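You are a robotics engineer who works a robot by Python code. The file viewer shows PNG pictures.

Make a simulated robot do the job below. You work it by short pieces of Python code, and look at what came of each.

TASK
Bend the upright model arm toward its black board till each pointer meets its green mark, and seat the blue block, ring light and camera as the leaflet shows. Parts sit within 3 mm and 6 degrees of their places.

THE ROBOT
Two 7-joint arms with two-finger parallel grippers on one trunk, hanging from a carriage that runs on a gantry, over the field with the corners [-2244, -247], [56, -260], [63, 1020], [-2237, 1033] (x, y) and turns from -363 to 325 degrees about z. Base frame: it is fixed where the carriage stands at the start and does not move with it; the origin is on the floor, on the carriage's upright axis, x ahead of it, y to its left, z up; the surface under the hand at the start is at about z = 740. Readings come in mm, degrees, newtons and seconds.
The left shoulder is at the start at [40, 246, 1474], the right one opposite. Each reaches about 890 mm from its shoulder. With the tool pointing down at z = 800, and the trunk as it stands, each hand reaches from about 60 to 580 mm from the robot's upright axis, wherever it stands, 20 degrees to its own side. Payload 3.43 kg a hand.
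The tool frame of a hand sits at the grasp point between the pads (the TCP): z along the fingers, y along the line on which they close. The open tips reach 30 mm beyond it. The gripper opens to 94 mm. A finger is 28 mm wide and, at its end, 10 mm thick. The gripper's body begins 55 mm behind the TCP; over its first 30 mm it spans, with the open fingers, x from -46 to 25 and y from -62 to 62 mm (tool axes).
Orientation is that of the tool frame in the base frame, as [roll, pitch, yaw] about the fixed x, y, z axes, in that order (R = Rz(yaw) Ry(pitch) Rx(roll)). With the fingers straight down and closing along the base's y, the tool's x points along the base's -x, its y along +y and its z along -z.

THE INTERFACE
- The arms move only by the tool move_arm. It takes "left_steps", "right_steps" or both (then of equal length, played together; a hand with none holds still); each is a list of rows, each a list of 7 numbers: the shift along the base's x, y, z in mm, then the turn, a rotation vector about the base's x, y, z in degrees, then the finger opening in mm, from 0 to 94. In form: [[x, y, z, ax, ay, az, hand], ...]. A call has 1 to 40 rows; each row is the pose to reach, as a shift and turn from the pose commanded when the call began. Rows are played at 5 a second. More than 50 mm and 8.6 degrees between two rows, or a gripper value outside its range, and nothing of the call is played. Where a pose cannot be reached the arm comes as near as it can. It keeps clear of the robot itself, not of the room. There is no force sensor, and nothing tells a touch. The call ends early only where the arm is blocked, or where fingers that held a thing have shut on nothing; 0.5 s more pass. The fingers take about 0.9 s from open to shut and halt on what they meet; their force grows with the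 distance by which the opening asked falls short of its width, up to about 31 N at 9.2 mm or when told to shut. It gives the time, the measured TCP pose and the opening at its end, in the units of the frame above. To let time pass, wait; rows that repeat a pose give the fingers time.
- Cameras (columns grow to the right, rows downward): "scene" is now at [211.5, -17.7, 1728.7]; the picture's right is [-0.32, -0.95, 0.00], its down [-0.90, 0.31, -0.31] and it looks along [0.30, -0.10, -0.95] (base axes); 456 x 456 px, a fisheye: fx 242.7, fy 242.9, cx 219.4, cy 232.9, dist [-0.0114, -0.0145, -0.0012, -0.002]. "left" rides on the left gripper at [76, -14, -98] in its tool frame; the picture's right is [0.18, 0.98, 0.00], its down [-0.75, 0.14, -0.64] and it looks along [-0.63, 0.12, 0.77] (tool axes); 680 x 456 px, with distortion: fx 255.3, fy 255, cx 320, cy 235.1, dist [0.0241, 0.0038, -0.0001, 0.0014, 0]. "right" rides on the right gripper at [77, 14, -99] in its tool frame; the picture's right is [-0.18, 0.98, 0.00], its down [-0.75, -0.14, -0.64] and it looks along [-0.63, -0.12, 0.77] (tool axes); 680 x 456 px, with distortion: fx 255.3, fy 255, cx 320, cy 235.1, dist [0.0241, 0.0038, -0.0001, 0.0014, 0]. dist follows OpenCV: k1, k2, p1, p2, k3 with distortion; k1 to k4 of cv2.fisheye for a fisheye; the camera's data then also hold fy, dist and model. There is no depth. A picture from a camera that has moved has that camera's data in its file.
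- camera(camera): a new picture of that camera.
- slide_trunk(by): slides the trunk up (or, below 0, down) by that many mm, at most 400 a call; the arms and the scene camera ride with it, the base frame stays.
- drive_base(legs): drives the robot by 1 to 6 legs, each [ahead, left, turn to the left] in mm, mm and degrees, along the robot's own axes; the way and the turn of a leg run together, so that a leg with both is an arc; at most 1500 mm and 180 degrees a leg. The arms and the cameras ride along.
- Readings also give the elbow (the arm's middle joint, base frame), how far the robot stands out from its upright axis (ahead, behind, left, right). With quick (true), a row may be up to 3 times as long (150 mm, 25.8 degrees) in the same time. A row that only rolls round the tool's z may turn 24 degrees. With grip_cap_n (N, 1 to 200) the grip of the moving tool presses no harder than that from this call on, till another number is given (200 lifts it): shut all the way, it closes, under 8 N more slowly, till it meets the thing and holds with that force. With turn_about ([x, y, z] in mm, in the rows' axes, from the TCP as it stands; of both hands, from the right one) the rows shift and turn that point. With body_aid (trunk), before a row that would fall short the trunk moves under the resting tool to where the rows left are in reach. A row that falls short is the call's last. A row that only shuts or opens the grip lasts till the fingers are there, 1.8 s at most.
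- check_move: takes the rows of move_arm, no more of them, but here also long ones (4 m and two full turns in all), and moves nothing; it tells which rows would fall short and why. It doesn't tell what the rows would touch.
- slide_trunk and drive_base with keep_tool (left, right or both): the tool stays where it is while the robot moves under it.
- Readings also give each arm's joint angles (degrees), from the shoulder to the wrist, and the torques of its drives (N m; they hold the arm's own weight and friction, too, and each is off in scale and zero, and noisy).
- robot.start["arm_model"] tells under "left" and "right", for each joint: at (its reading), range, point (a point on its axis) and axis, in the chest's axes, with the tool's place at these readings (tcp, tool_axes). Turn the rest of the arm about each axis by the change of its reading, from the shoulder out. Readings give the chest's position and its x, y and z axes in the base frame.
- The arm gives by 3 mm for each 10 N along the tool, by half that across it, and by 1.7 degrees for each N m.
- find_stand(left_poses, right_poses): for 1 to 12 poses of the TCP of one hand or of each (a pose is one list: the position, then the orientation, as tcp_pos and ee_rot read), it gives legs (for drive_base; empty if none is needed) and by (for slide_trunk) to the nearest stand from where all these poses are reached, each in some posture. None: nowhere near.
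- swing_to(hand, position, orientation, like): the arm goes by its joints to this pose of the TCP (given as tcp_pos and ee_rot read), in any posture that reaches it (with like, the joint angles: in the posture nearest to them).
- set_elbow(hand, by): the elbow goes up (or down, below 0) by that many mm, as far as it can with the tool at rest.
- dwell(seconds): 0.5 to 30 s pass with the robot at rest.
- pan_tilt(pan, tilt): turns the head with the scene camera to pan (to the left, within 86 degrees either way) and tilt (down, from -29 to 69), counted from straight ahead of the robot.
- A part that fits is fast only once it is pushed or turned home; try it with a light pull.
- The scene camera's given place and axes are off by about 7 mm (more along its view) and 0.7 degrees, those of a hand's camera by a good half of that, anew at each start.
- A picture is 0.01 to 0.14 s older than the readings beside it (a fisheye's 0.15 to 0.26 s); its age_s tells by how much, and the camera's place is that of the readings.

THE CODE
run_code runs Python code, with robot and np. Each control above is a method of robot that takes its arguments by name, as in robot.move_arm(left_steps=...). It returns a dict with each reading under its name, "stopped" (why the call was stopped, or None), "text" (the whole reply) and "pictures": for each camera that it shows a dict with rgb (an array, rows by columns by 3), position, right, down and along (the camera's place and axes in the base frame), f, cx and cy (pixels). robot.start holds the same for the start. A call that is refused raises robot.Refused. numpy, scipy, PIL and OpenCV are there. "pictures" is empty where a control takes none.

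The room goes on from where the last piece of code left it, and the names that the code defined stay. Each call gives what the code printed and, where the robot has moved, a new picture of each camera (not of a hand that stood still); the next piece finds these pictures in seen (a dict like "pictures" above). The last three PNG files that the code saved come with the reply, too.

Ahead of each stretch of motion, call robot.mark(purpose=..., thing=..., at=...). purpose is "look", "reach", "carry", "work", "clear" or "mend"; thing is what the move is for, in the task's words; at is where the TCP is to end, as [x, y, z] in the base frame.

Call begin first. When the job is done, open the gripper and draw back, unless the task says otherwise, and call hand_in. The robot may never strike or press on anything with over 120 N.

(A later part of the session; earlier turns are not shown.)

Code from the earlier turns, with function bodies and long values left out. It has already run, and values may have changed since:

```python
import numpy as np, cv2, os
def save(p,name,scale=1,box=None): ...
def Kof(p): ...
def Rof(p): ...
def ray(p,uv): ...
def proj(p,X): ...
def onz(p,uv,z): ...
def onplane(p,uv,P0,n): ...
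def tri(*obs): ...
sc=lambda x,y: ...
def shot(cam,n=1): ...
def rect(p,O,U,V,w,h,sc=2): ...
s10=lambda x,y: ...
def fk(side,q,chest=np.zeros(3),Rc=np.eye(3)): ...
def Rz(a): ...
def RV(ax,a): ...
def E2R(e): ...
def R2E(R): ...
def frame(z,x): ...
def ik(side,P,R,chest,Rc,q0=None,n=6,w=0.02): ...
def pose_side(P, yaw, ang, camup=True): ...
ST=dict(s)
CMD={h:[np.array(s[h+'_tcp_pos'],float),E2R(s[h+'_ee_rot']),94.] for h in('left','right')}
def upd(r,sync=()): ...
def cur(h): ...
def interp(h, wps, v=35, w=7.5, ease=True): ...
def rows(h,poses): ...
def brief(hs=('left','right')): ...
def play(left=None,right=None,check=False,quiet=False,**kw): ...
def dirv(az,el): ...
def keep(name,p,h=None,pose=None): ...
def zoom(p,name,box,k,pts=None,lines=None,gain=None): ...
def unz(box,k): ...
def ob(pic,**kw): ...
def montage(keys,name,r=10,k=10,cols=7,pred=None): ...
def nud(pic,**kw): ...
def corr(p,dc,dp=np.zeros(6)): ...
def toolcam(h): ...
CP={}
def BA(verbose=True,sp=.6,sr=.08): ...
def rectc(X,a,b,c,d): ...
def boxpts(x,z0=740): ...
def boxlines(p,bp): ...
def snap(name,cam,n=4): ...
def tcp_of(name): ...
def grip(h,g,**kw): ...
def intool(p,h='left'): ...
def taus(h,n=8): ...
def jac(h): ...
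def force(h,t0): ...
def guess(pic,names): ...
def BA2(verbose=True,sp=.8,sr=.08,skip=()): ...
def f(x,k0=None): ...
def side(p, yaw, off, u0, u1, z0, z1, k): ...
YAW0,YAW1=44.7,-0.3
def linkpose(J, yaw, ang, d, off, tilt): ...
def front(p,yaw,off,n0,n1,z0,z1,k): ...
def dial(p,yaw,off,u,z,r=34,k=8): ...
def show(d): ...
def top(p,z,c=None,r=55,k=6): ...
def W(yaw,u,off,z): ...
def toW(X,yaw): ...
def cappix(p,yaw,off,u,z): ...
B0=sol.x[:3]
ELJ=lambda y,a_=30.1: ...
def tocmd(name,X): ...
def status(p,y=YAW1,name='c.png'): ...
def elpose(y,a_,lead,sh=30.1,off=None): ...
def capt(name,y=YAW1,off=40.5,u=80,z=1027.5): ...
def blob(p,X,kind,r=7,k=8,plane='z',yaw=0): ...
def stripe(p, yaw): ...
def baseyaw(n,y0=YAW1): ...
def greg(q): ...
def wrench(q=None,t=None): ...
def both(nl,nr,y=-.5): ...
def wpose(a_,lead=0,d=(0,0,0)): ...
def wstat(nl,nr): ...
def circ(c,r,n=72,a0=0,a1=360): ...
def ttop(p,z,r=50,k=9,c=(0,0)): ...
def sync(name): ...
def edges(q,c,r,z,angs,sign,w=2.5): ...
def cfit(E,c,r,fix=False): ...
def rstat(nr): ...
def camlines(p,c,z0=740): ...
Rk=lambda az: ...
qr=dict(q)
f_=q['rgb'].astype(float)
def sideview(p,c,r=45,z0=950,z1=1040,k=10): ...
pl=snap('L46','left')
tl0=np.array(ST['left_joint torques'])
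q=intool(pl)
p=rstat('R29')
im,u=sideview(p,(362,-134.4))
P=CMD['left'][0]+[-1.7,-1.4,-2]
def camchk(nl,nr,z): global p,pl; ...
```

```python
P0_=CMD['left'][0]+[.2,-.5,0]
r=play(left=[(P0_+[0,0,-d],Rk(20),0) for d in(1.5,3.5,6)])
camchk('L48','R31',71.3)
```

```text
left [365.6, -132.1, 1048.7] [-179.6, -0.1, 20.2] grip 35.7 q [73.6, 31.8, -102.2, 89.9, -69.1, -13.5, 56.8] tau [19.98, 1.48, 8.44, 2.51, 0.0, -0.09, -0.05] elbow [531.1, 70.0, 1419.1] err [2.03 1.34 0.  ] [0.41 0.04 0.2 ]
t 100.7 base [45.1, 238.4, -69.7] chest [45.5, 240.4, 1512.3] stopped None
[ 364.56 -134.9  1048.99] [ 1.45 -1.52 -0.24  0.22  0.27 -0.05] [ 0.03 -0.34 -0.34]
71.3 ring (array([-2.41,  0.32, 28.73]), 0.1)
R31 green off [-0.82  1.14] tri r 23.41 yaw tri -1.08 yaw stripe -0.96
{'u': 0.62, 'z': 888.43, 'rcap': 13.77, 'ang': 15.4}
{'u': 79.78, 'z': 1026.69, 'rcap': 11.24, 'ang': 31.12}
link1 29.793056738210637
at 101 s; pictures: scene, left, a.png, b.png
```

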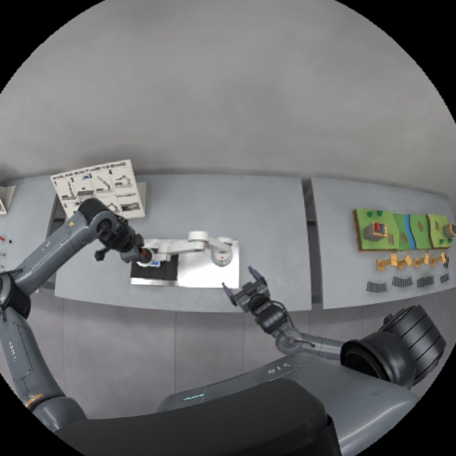

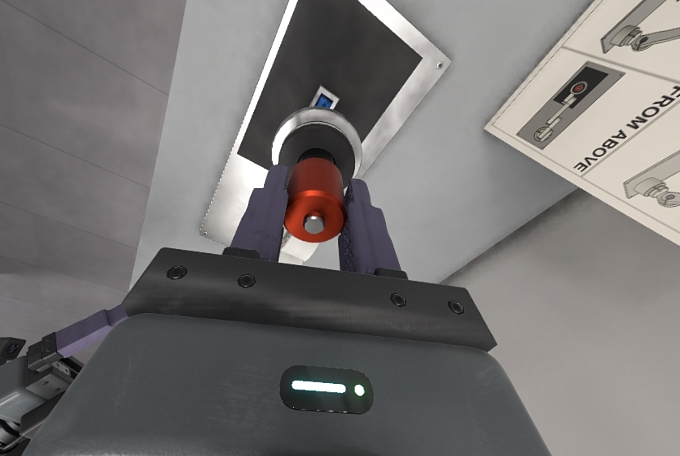

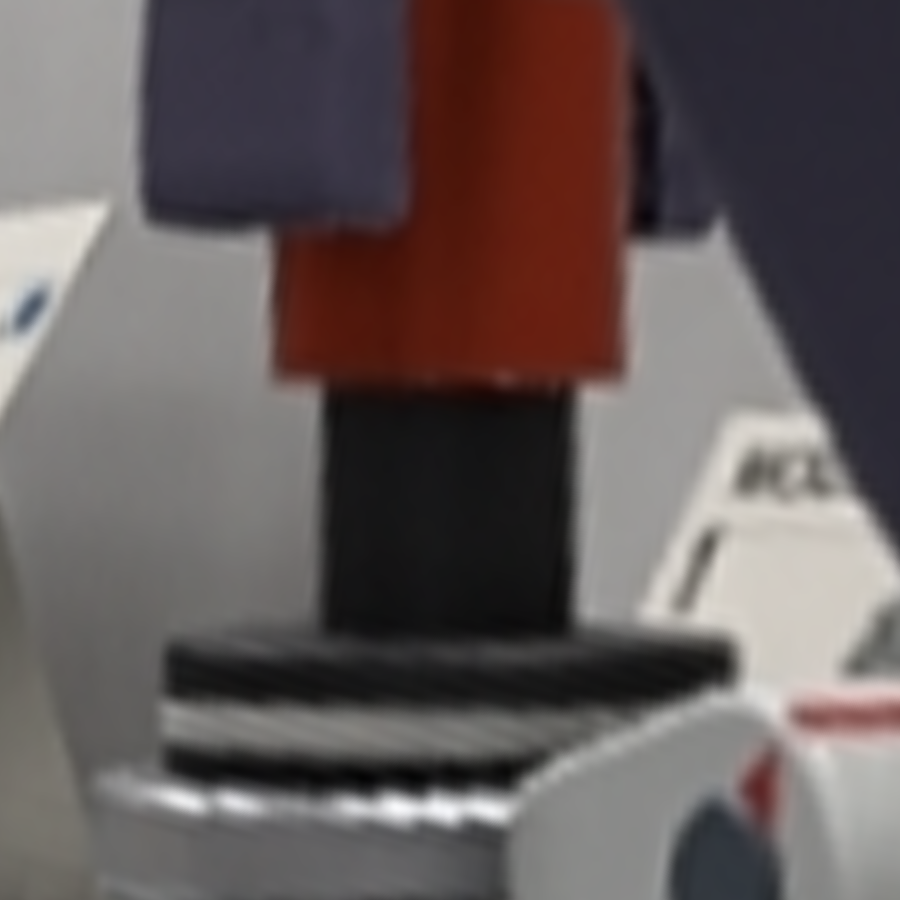

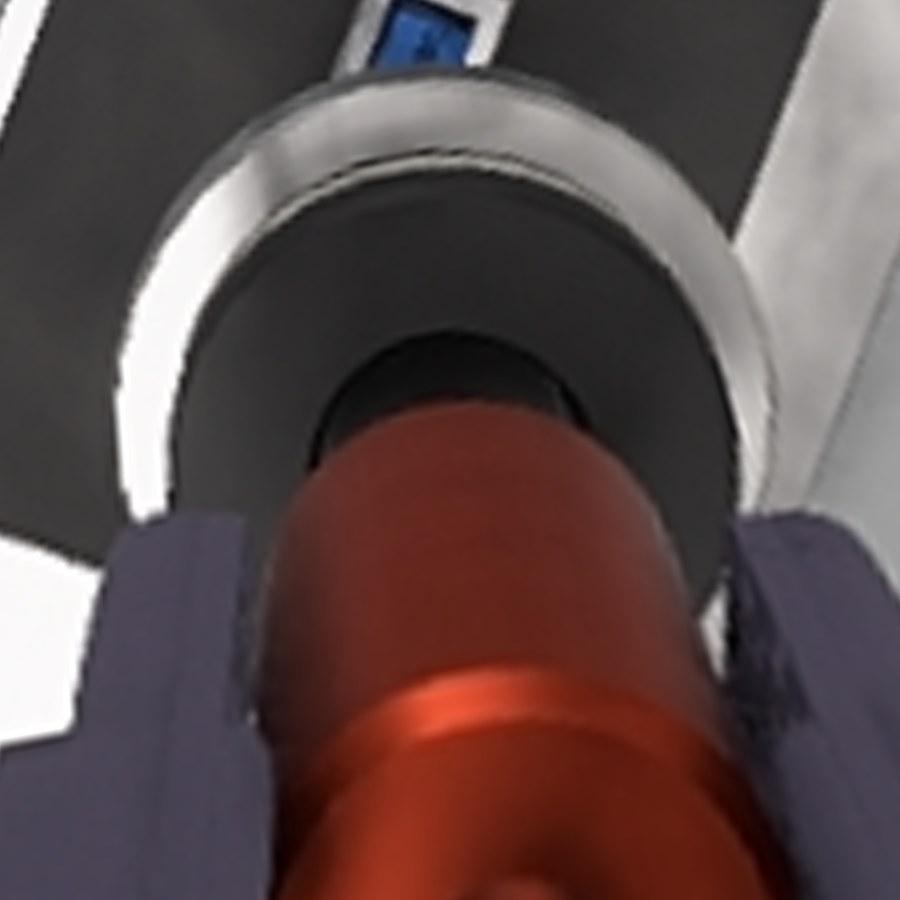

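```python
r=play(left=[(P0_+[0,0,-d],Rk(20),0) for d in(11,16.5,22,26.5,30)])
camchk('L49','R32',47.3)
```

```text
left [364.5, -133.2, 1025.3] [-179.7, 0.1, 20.1] grip 35.7 q [71.4, 30.7, -103.0, 87.0, -66.7, -14.4, 54.8] tau [19.54, 1.03, 8.13, 2.36, 0.0, 0.1, -0.1] elbow [526.8, 69.4, 1406.8] err [0.93 0.24 0.6 ] [0.25 0.2  0.1 ]
t 102.1 base [45.2, 238.4, -69.7] chest [45.5, 240.4, 1512.3] stopped None
[ 363.51 -133.16 1025.13] [ 0.92 -3.83 -1.98  0.91  0.24 -0.1 ] [-0.51  0.02 -1.19]
47.3 ring (array([ 1.22, -0.03, 27.75]), 0.43)
R32 green off [-0.87  1.11] tri r 23.37 yaw tri -1.02 yaw stripe -0.94
{'u': 0.59, 'z': 888.44, 'rcap': 13.79, 'ang': 15.69}
{'u': 79.8, 'z': 1026.66, 'rcap': 11.21, 'ang': 31.25}
link1 29.815810650317438
at 102 s; pictures: scene, left, a.png, b.png
```

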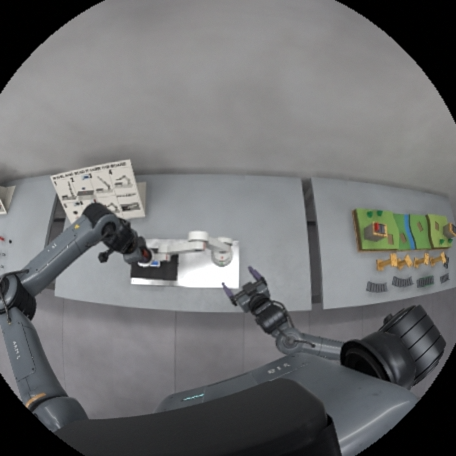

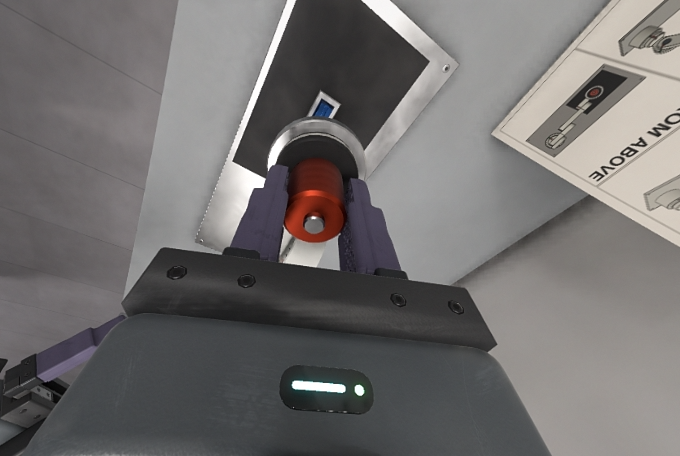

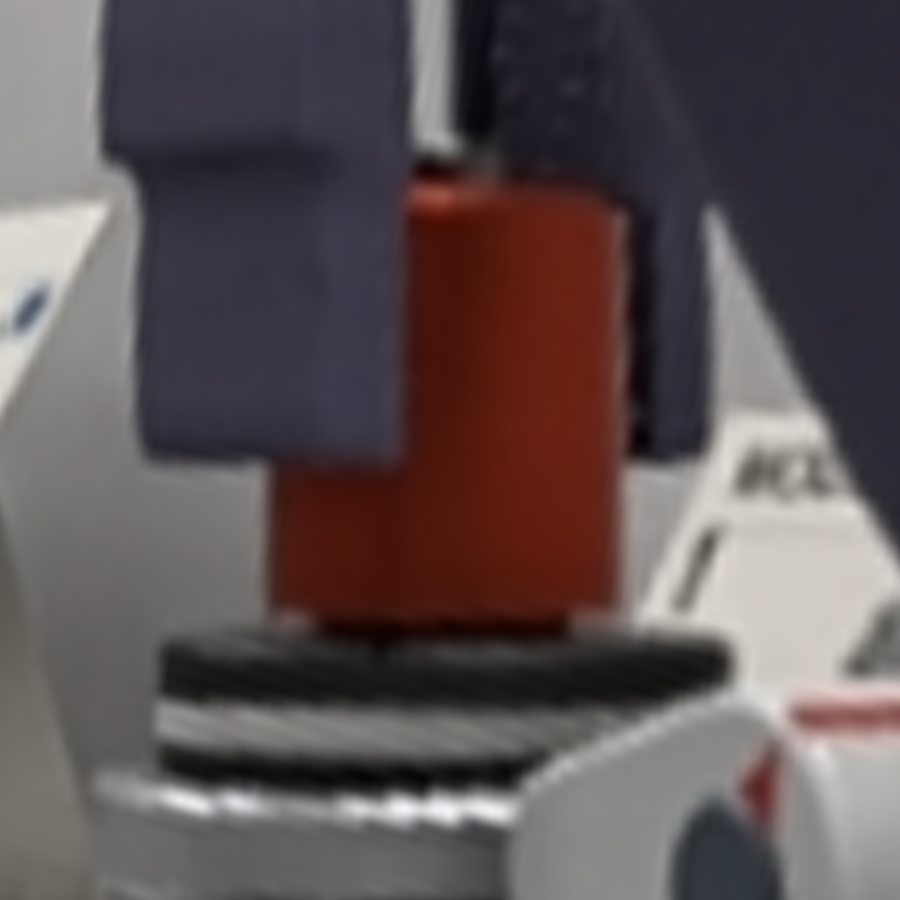

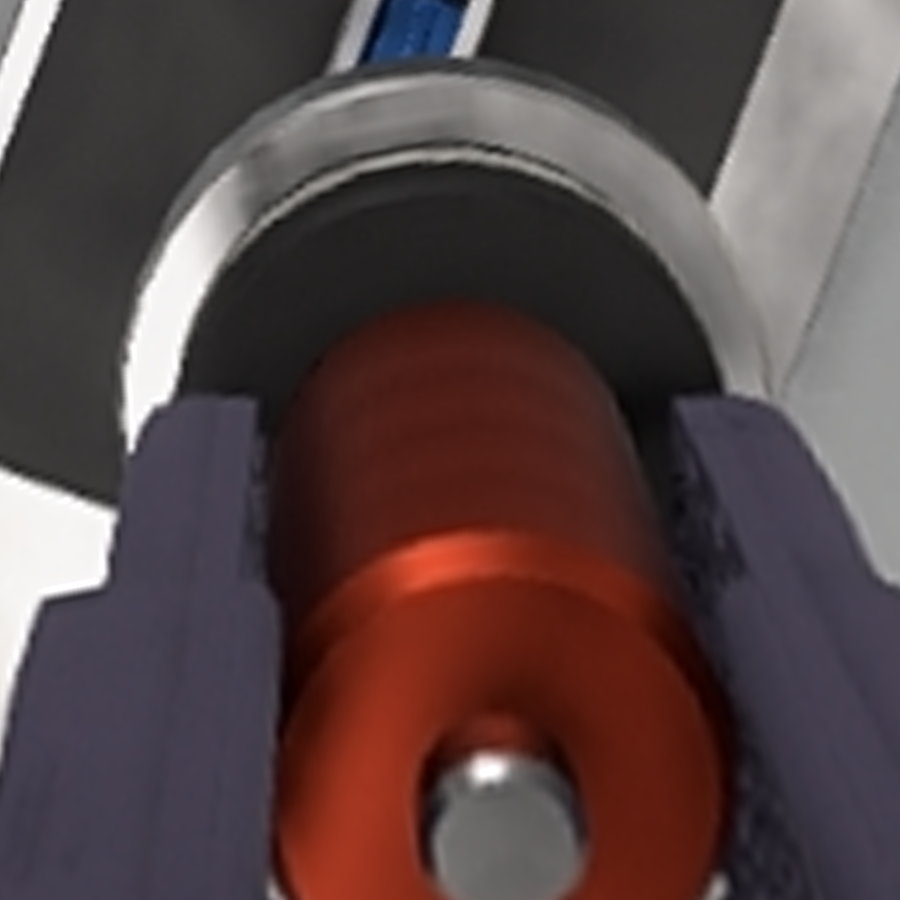

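```python
tl0=np.array(ST['left_joint torques'])
robot.mark(purpose='work',thing='camera',at=(P0_+[0,0,-32.8]).tolist())
r=play(left=[(P0_+[0,0,-d],Rk(20),0) for d in(32.3,34.2)])
camchk('L50','R33',45)
```

```text
left [366.4, -132.5, 1022.4] [-179.7, 0.1, 20.0] grip 35.7 q [71.1, 30.6, -103.0, 86.7, -66.3, -14.5, 54.5] tau [18.18, 1.97, 7.35, 1.77, 0.29, -0.26, -0.09] elbow [526.0, 69.5, 1405.3] err [2.83 0.94 1.9 ] [ 0.25  0.2  -0.  ]
t 102.7 base [45.2, 238.5, -69.7] chest [45.7, 240.4, 1512.4] stopped None
[ 365.61 -133.44 1022.92] [ 2.44 -2.96 -5.81  0.2   0.47 -0.09] [ 0.82 -1.77 -4.96]
45 ring (array([ 0.26,  0.02, 27.93]), 0.56)
R33 green off [-0.92  1.33] tri r 23.48 yaw tri -1.37 yaw stripe -1.01
{'u': 0.64, 'z': 888.39, 'rcap': 13.79, 'ang': 15.74}
{'u': 79.82, 'z': 1026.49, 'rcap': 11.23, 'ang': 31.14}
link1 29.82791730641961
at 103 s; pictures: scene, a.png, b.png
```

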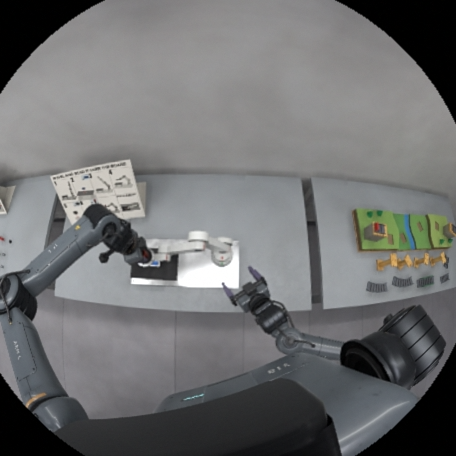

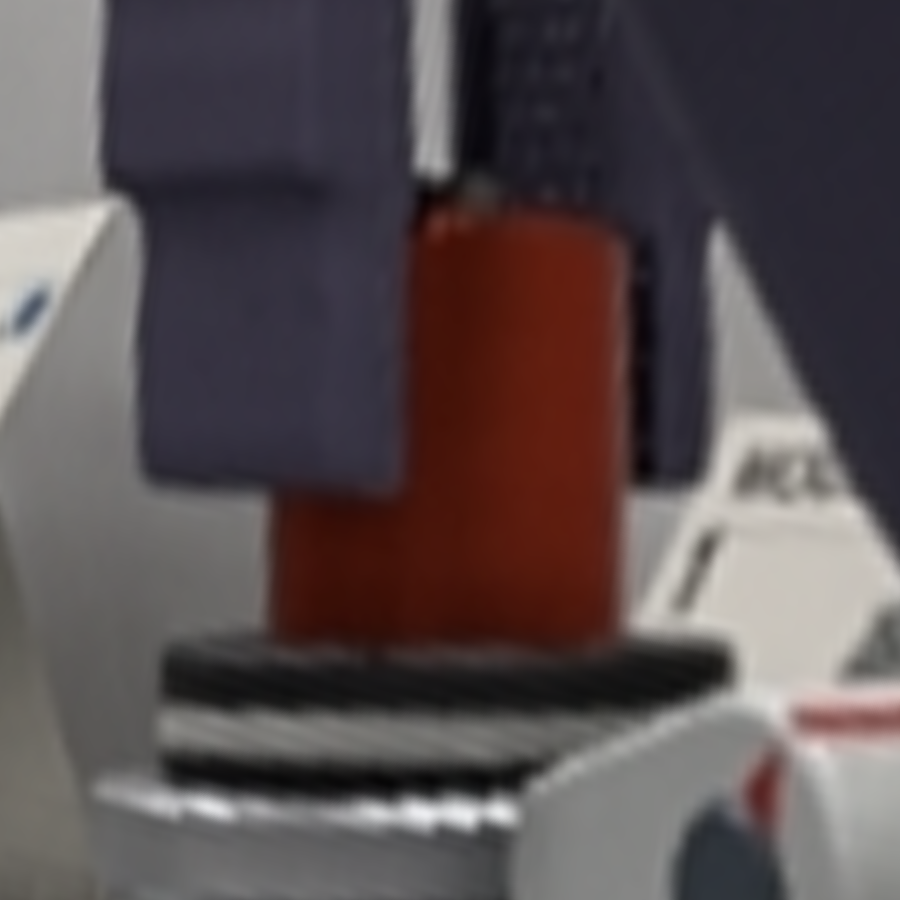

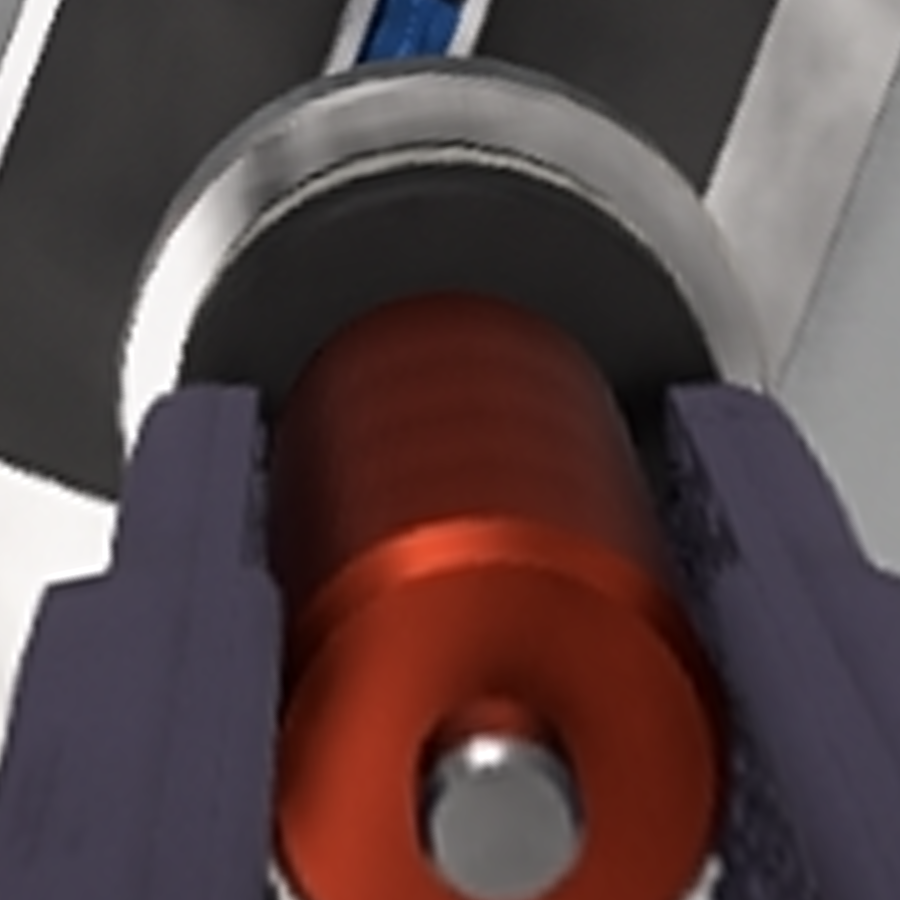

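```python
Pe=np.array([420,-50,1090.]);Re=frame(dirv(-125,-72),dirv(55,0))
robot.mark(purpose='clear',thing='camera',at=Pe.tolist())
Ps=P0_+[0,0,-32.8]
r=play(left=[(Ps,Rk(20),0),(Ps,Rk(20),62)],quiet=True)
r=play(left=interp('left',[(Ps+[0,0,52],Rk(20),70),(Pe,Re,94)],v=22,w=7))
pl=snap('L51','left');ps=snap('S10','scene');p=rstat('R34')
show(dial(p,YAW1,66,201,959.5,r=30)[0]);show(dial(baseyaw('R24'),YAW1,66,201,959.5,r=30)[0])
save(np.hstack([top(p,810,B0+[0,20,0],r=34,k=8),side(p,YAW1,-15,-45,23,855,923,8),side(p,YAW1,12,44,116,993,1061,8)]),'a.png')
save(np.hstack([sideview(p,(362,-134.4),z0=940,z1=1035,k=8)[0],side(pl,YAW1,39,160,255,915,1010,8)]),'b.png')
zoom(pl,'c.png',(180,40,460,280),4)
```

```text
left [420.6, -50.5, 1090.5] [-179.9, 18.2, 55.2] grip 93.4 q [66.4, 64.4, -94.6, 116.4, -51.7, -17.3, 77.6] tau [13.42, 4.06, 7.99, 3.24, 0.61, 0.16, -0.05] elbow [619.2, 242.4, 1437.6] err [ 0.6 -0.5  0.5] [-0.11  0.19  0.17]
t 105.6 base [45.1, 238.4, -69.7] chest [45.5, 240.2, 1511.6] stopped None
R34 green off [-1.06  0.97] tri r 23.39 yaw tri -1.31 yaw stripe -1.08
{'u': 0.72, 'z': 888.45, 'rcap': 13.78, 'ang': 15.22}
{'u': 79.96, 'z': 1026.6, 'rcap': 11.26, 'ang': 31.3}
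link1 29.83769608587889
{'u': 197.27, 'z': 957.2, 'rcap': 8.88, 'ang': 134.87}
R24 green off [-0.88  0.18] tri r 23.15 yaw tri -1.36 yaw stripe -0.98
{'u': 198.43, 'z': 958.62, 'rcap': 8.92, 'ang': 60.88}
at 106 s; pictures: scene, left, a.png, b.png, c.png
```

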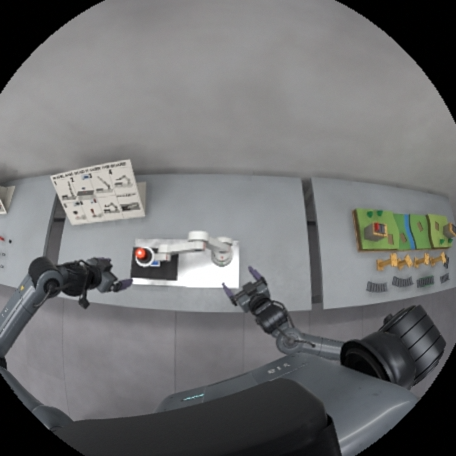

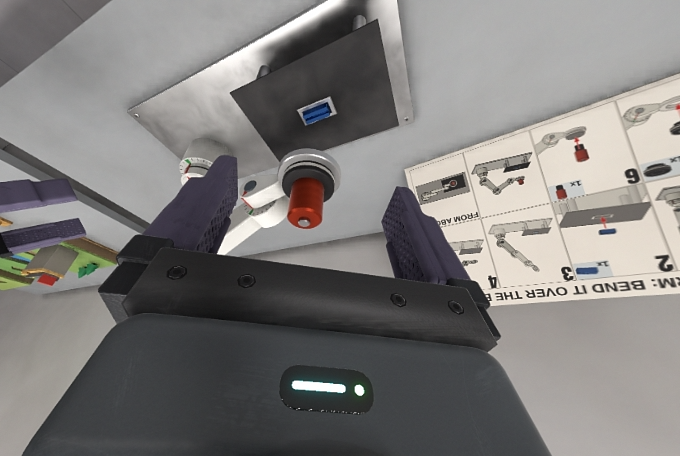

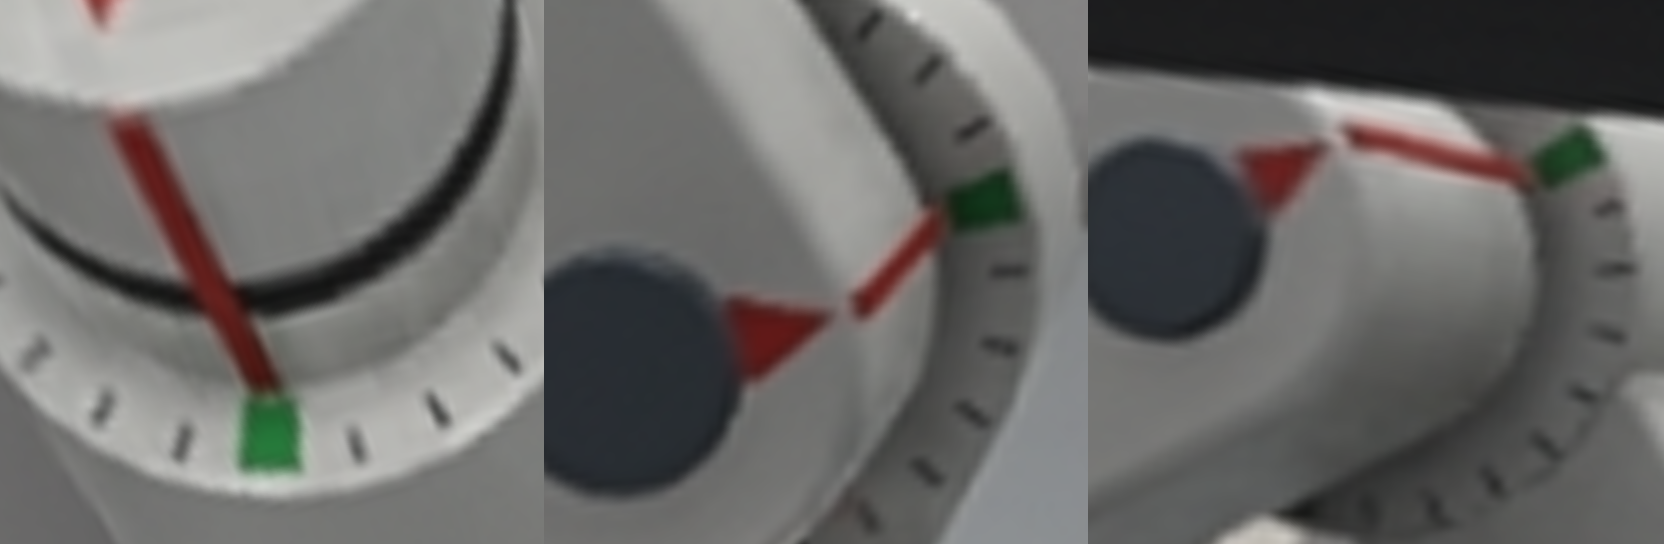

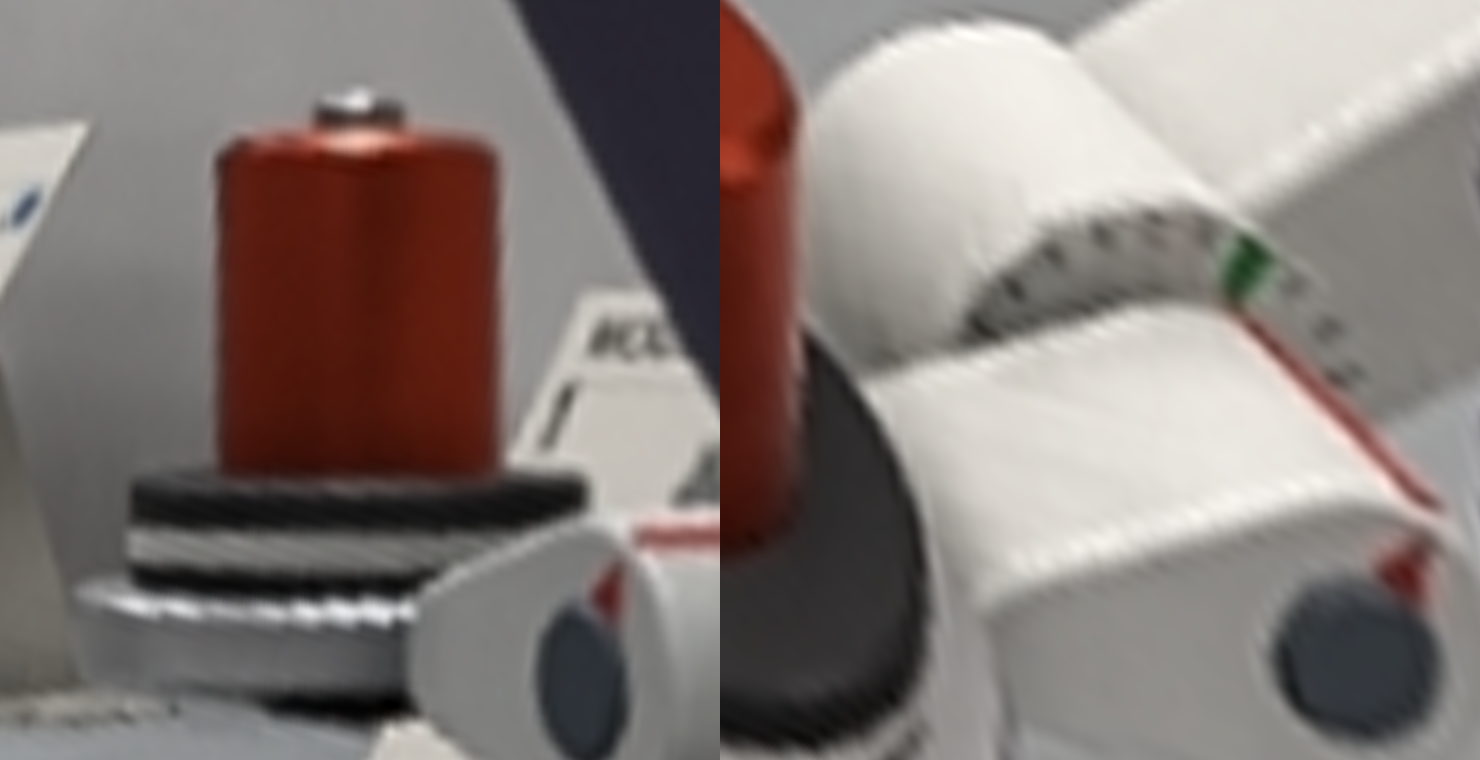

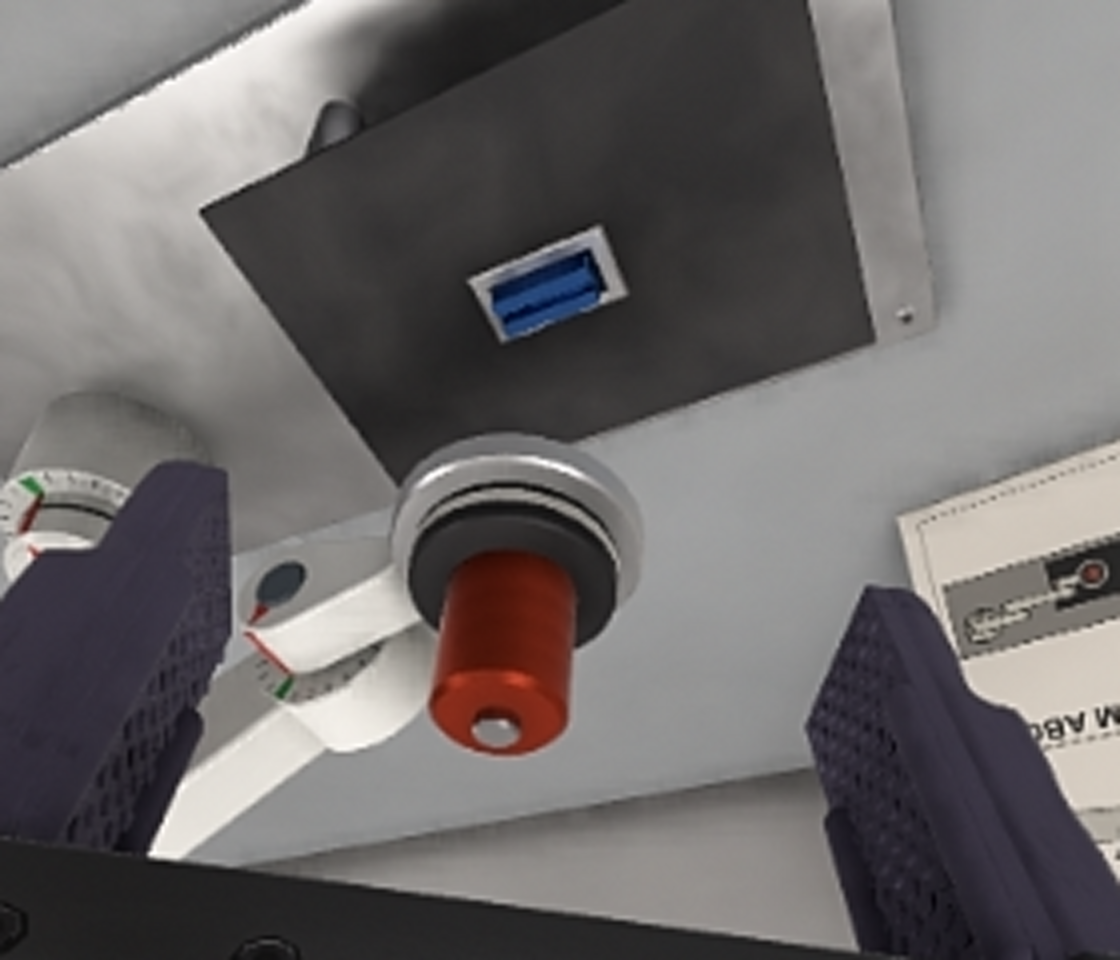

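```python
d_,im=dial(p,YAW1,66,197,958,r=20);show(d_)
a=unz((180,40),4)
_,u=sideview(p,(362,-134.4));uk=proj(p,np.array([362,-134.4,1035-95/8])+u*(45-358/8))
print('camera knob',tri((pl,a(494,732)),(p,uk)))
print('frame centre',np.mean([onz(pl,a(*v),833) for v in[(468,280),(601,226),(630,294),(503,344)]],0))
q=CP['L15'];a=unz((280,105),9)
B=np.array([onz(q,a(*v),842.3) for v in[(384,376),(557,407),(461,809),(308,781)]]);F=np.array([onz(q,a(*v),833.3) for v in[(333,229),(650,292),(503,830),(231,781)]])
ang=lambda Q:np.degrees(np.arctan2(*((Q[0]+Q[1]-Q[2]-Q[3])[[1,0]])))
print('block-frame offset',(B.mean(0)-F.mean(0))[:2],'angle',ang(B)-ang(F))
save(im,'a.png',2)
```

```text
{'u': 197.27, 'z': 957.21, 'rcap': 8.9, 'ang': 61.44}
camera knob (array([ 363.28, -134.47, 1022.8 ]), [0.5, 0.4])
frame centre [ 363.9 -135.3  833. ]
block-frame offset [-0.11  0.06] angle 0.9855904344512878
at 106 s; pictures: a.png
```

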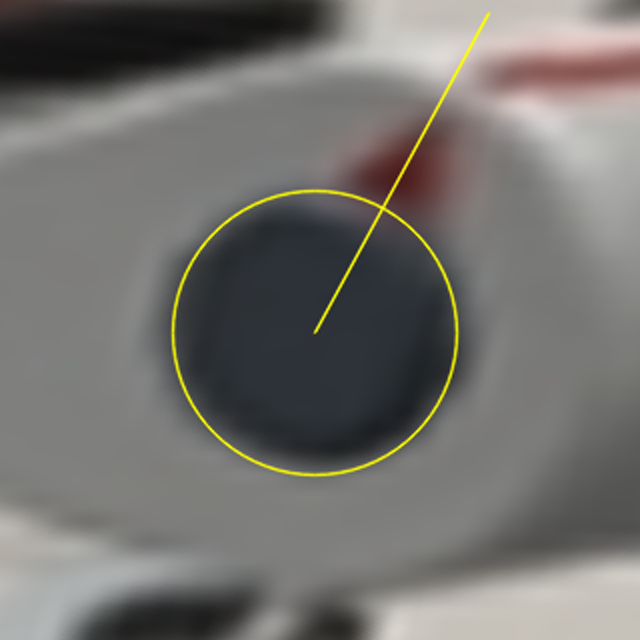

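Request:
hand_in()

```text
Handed in.
```

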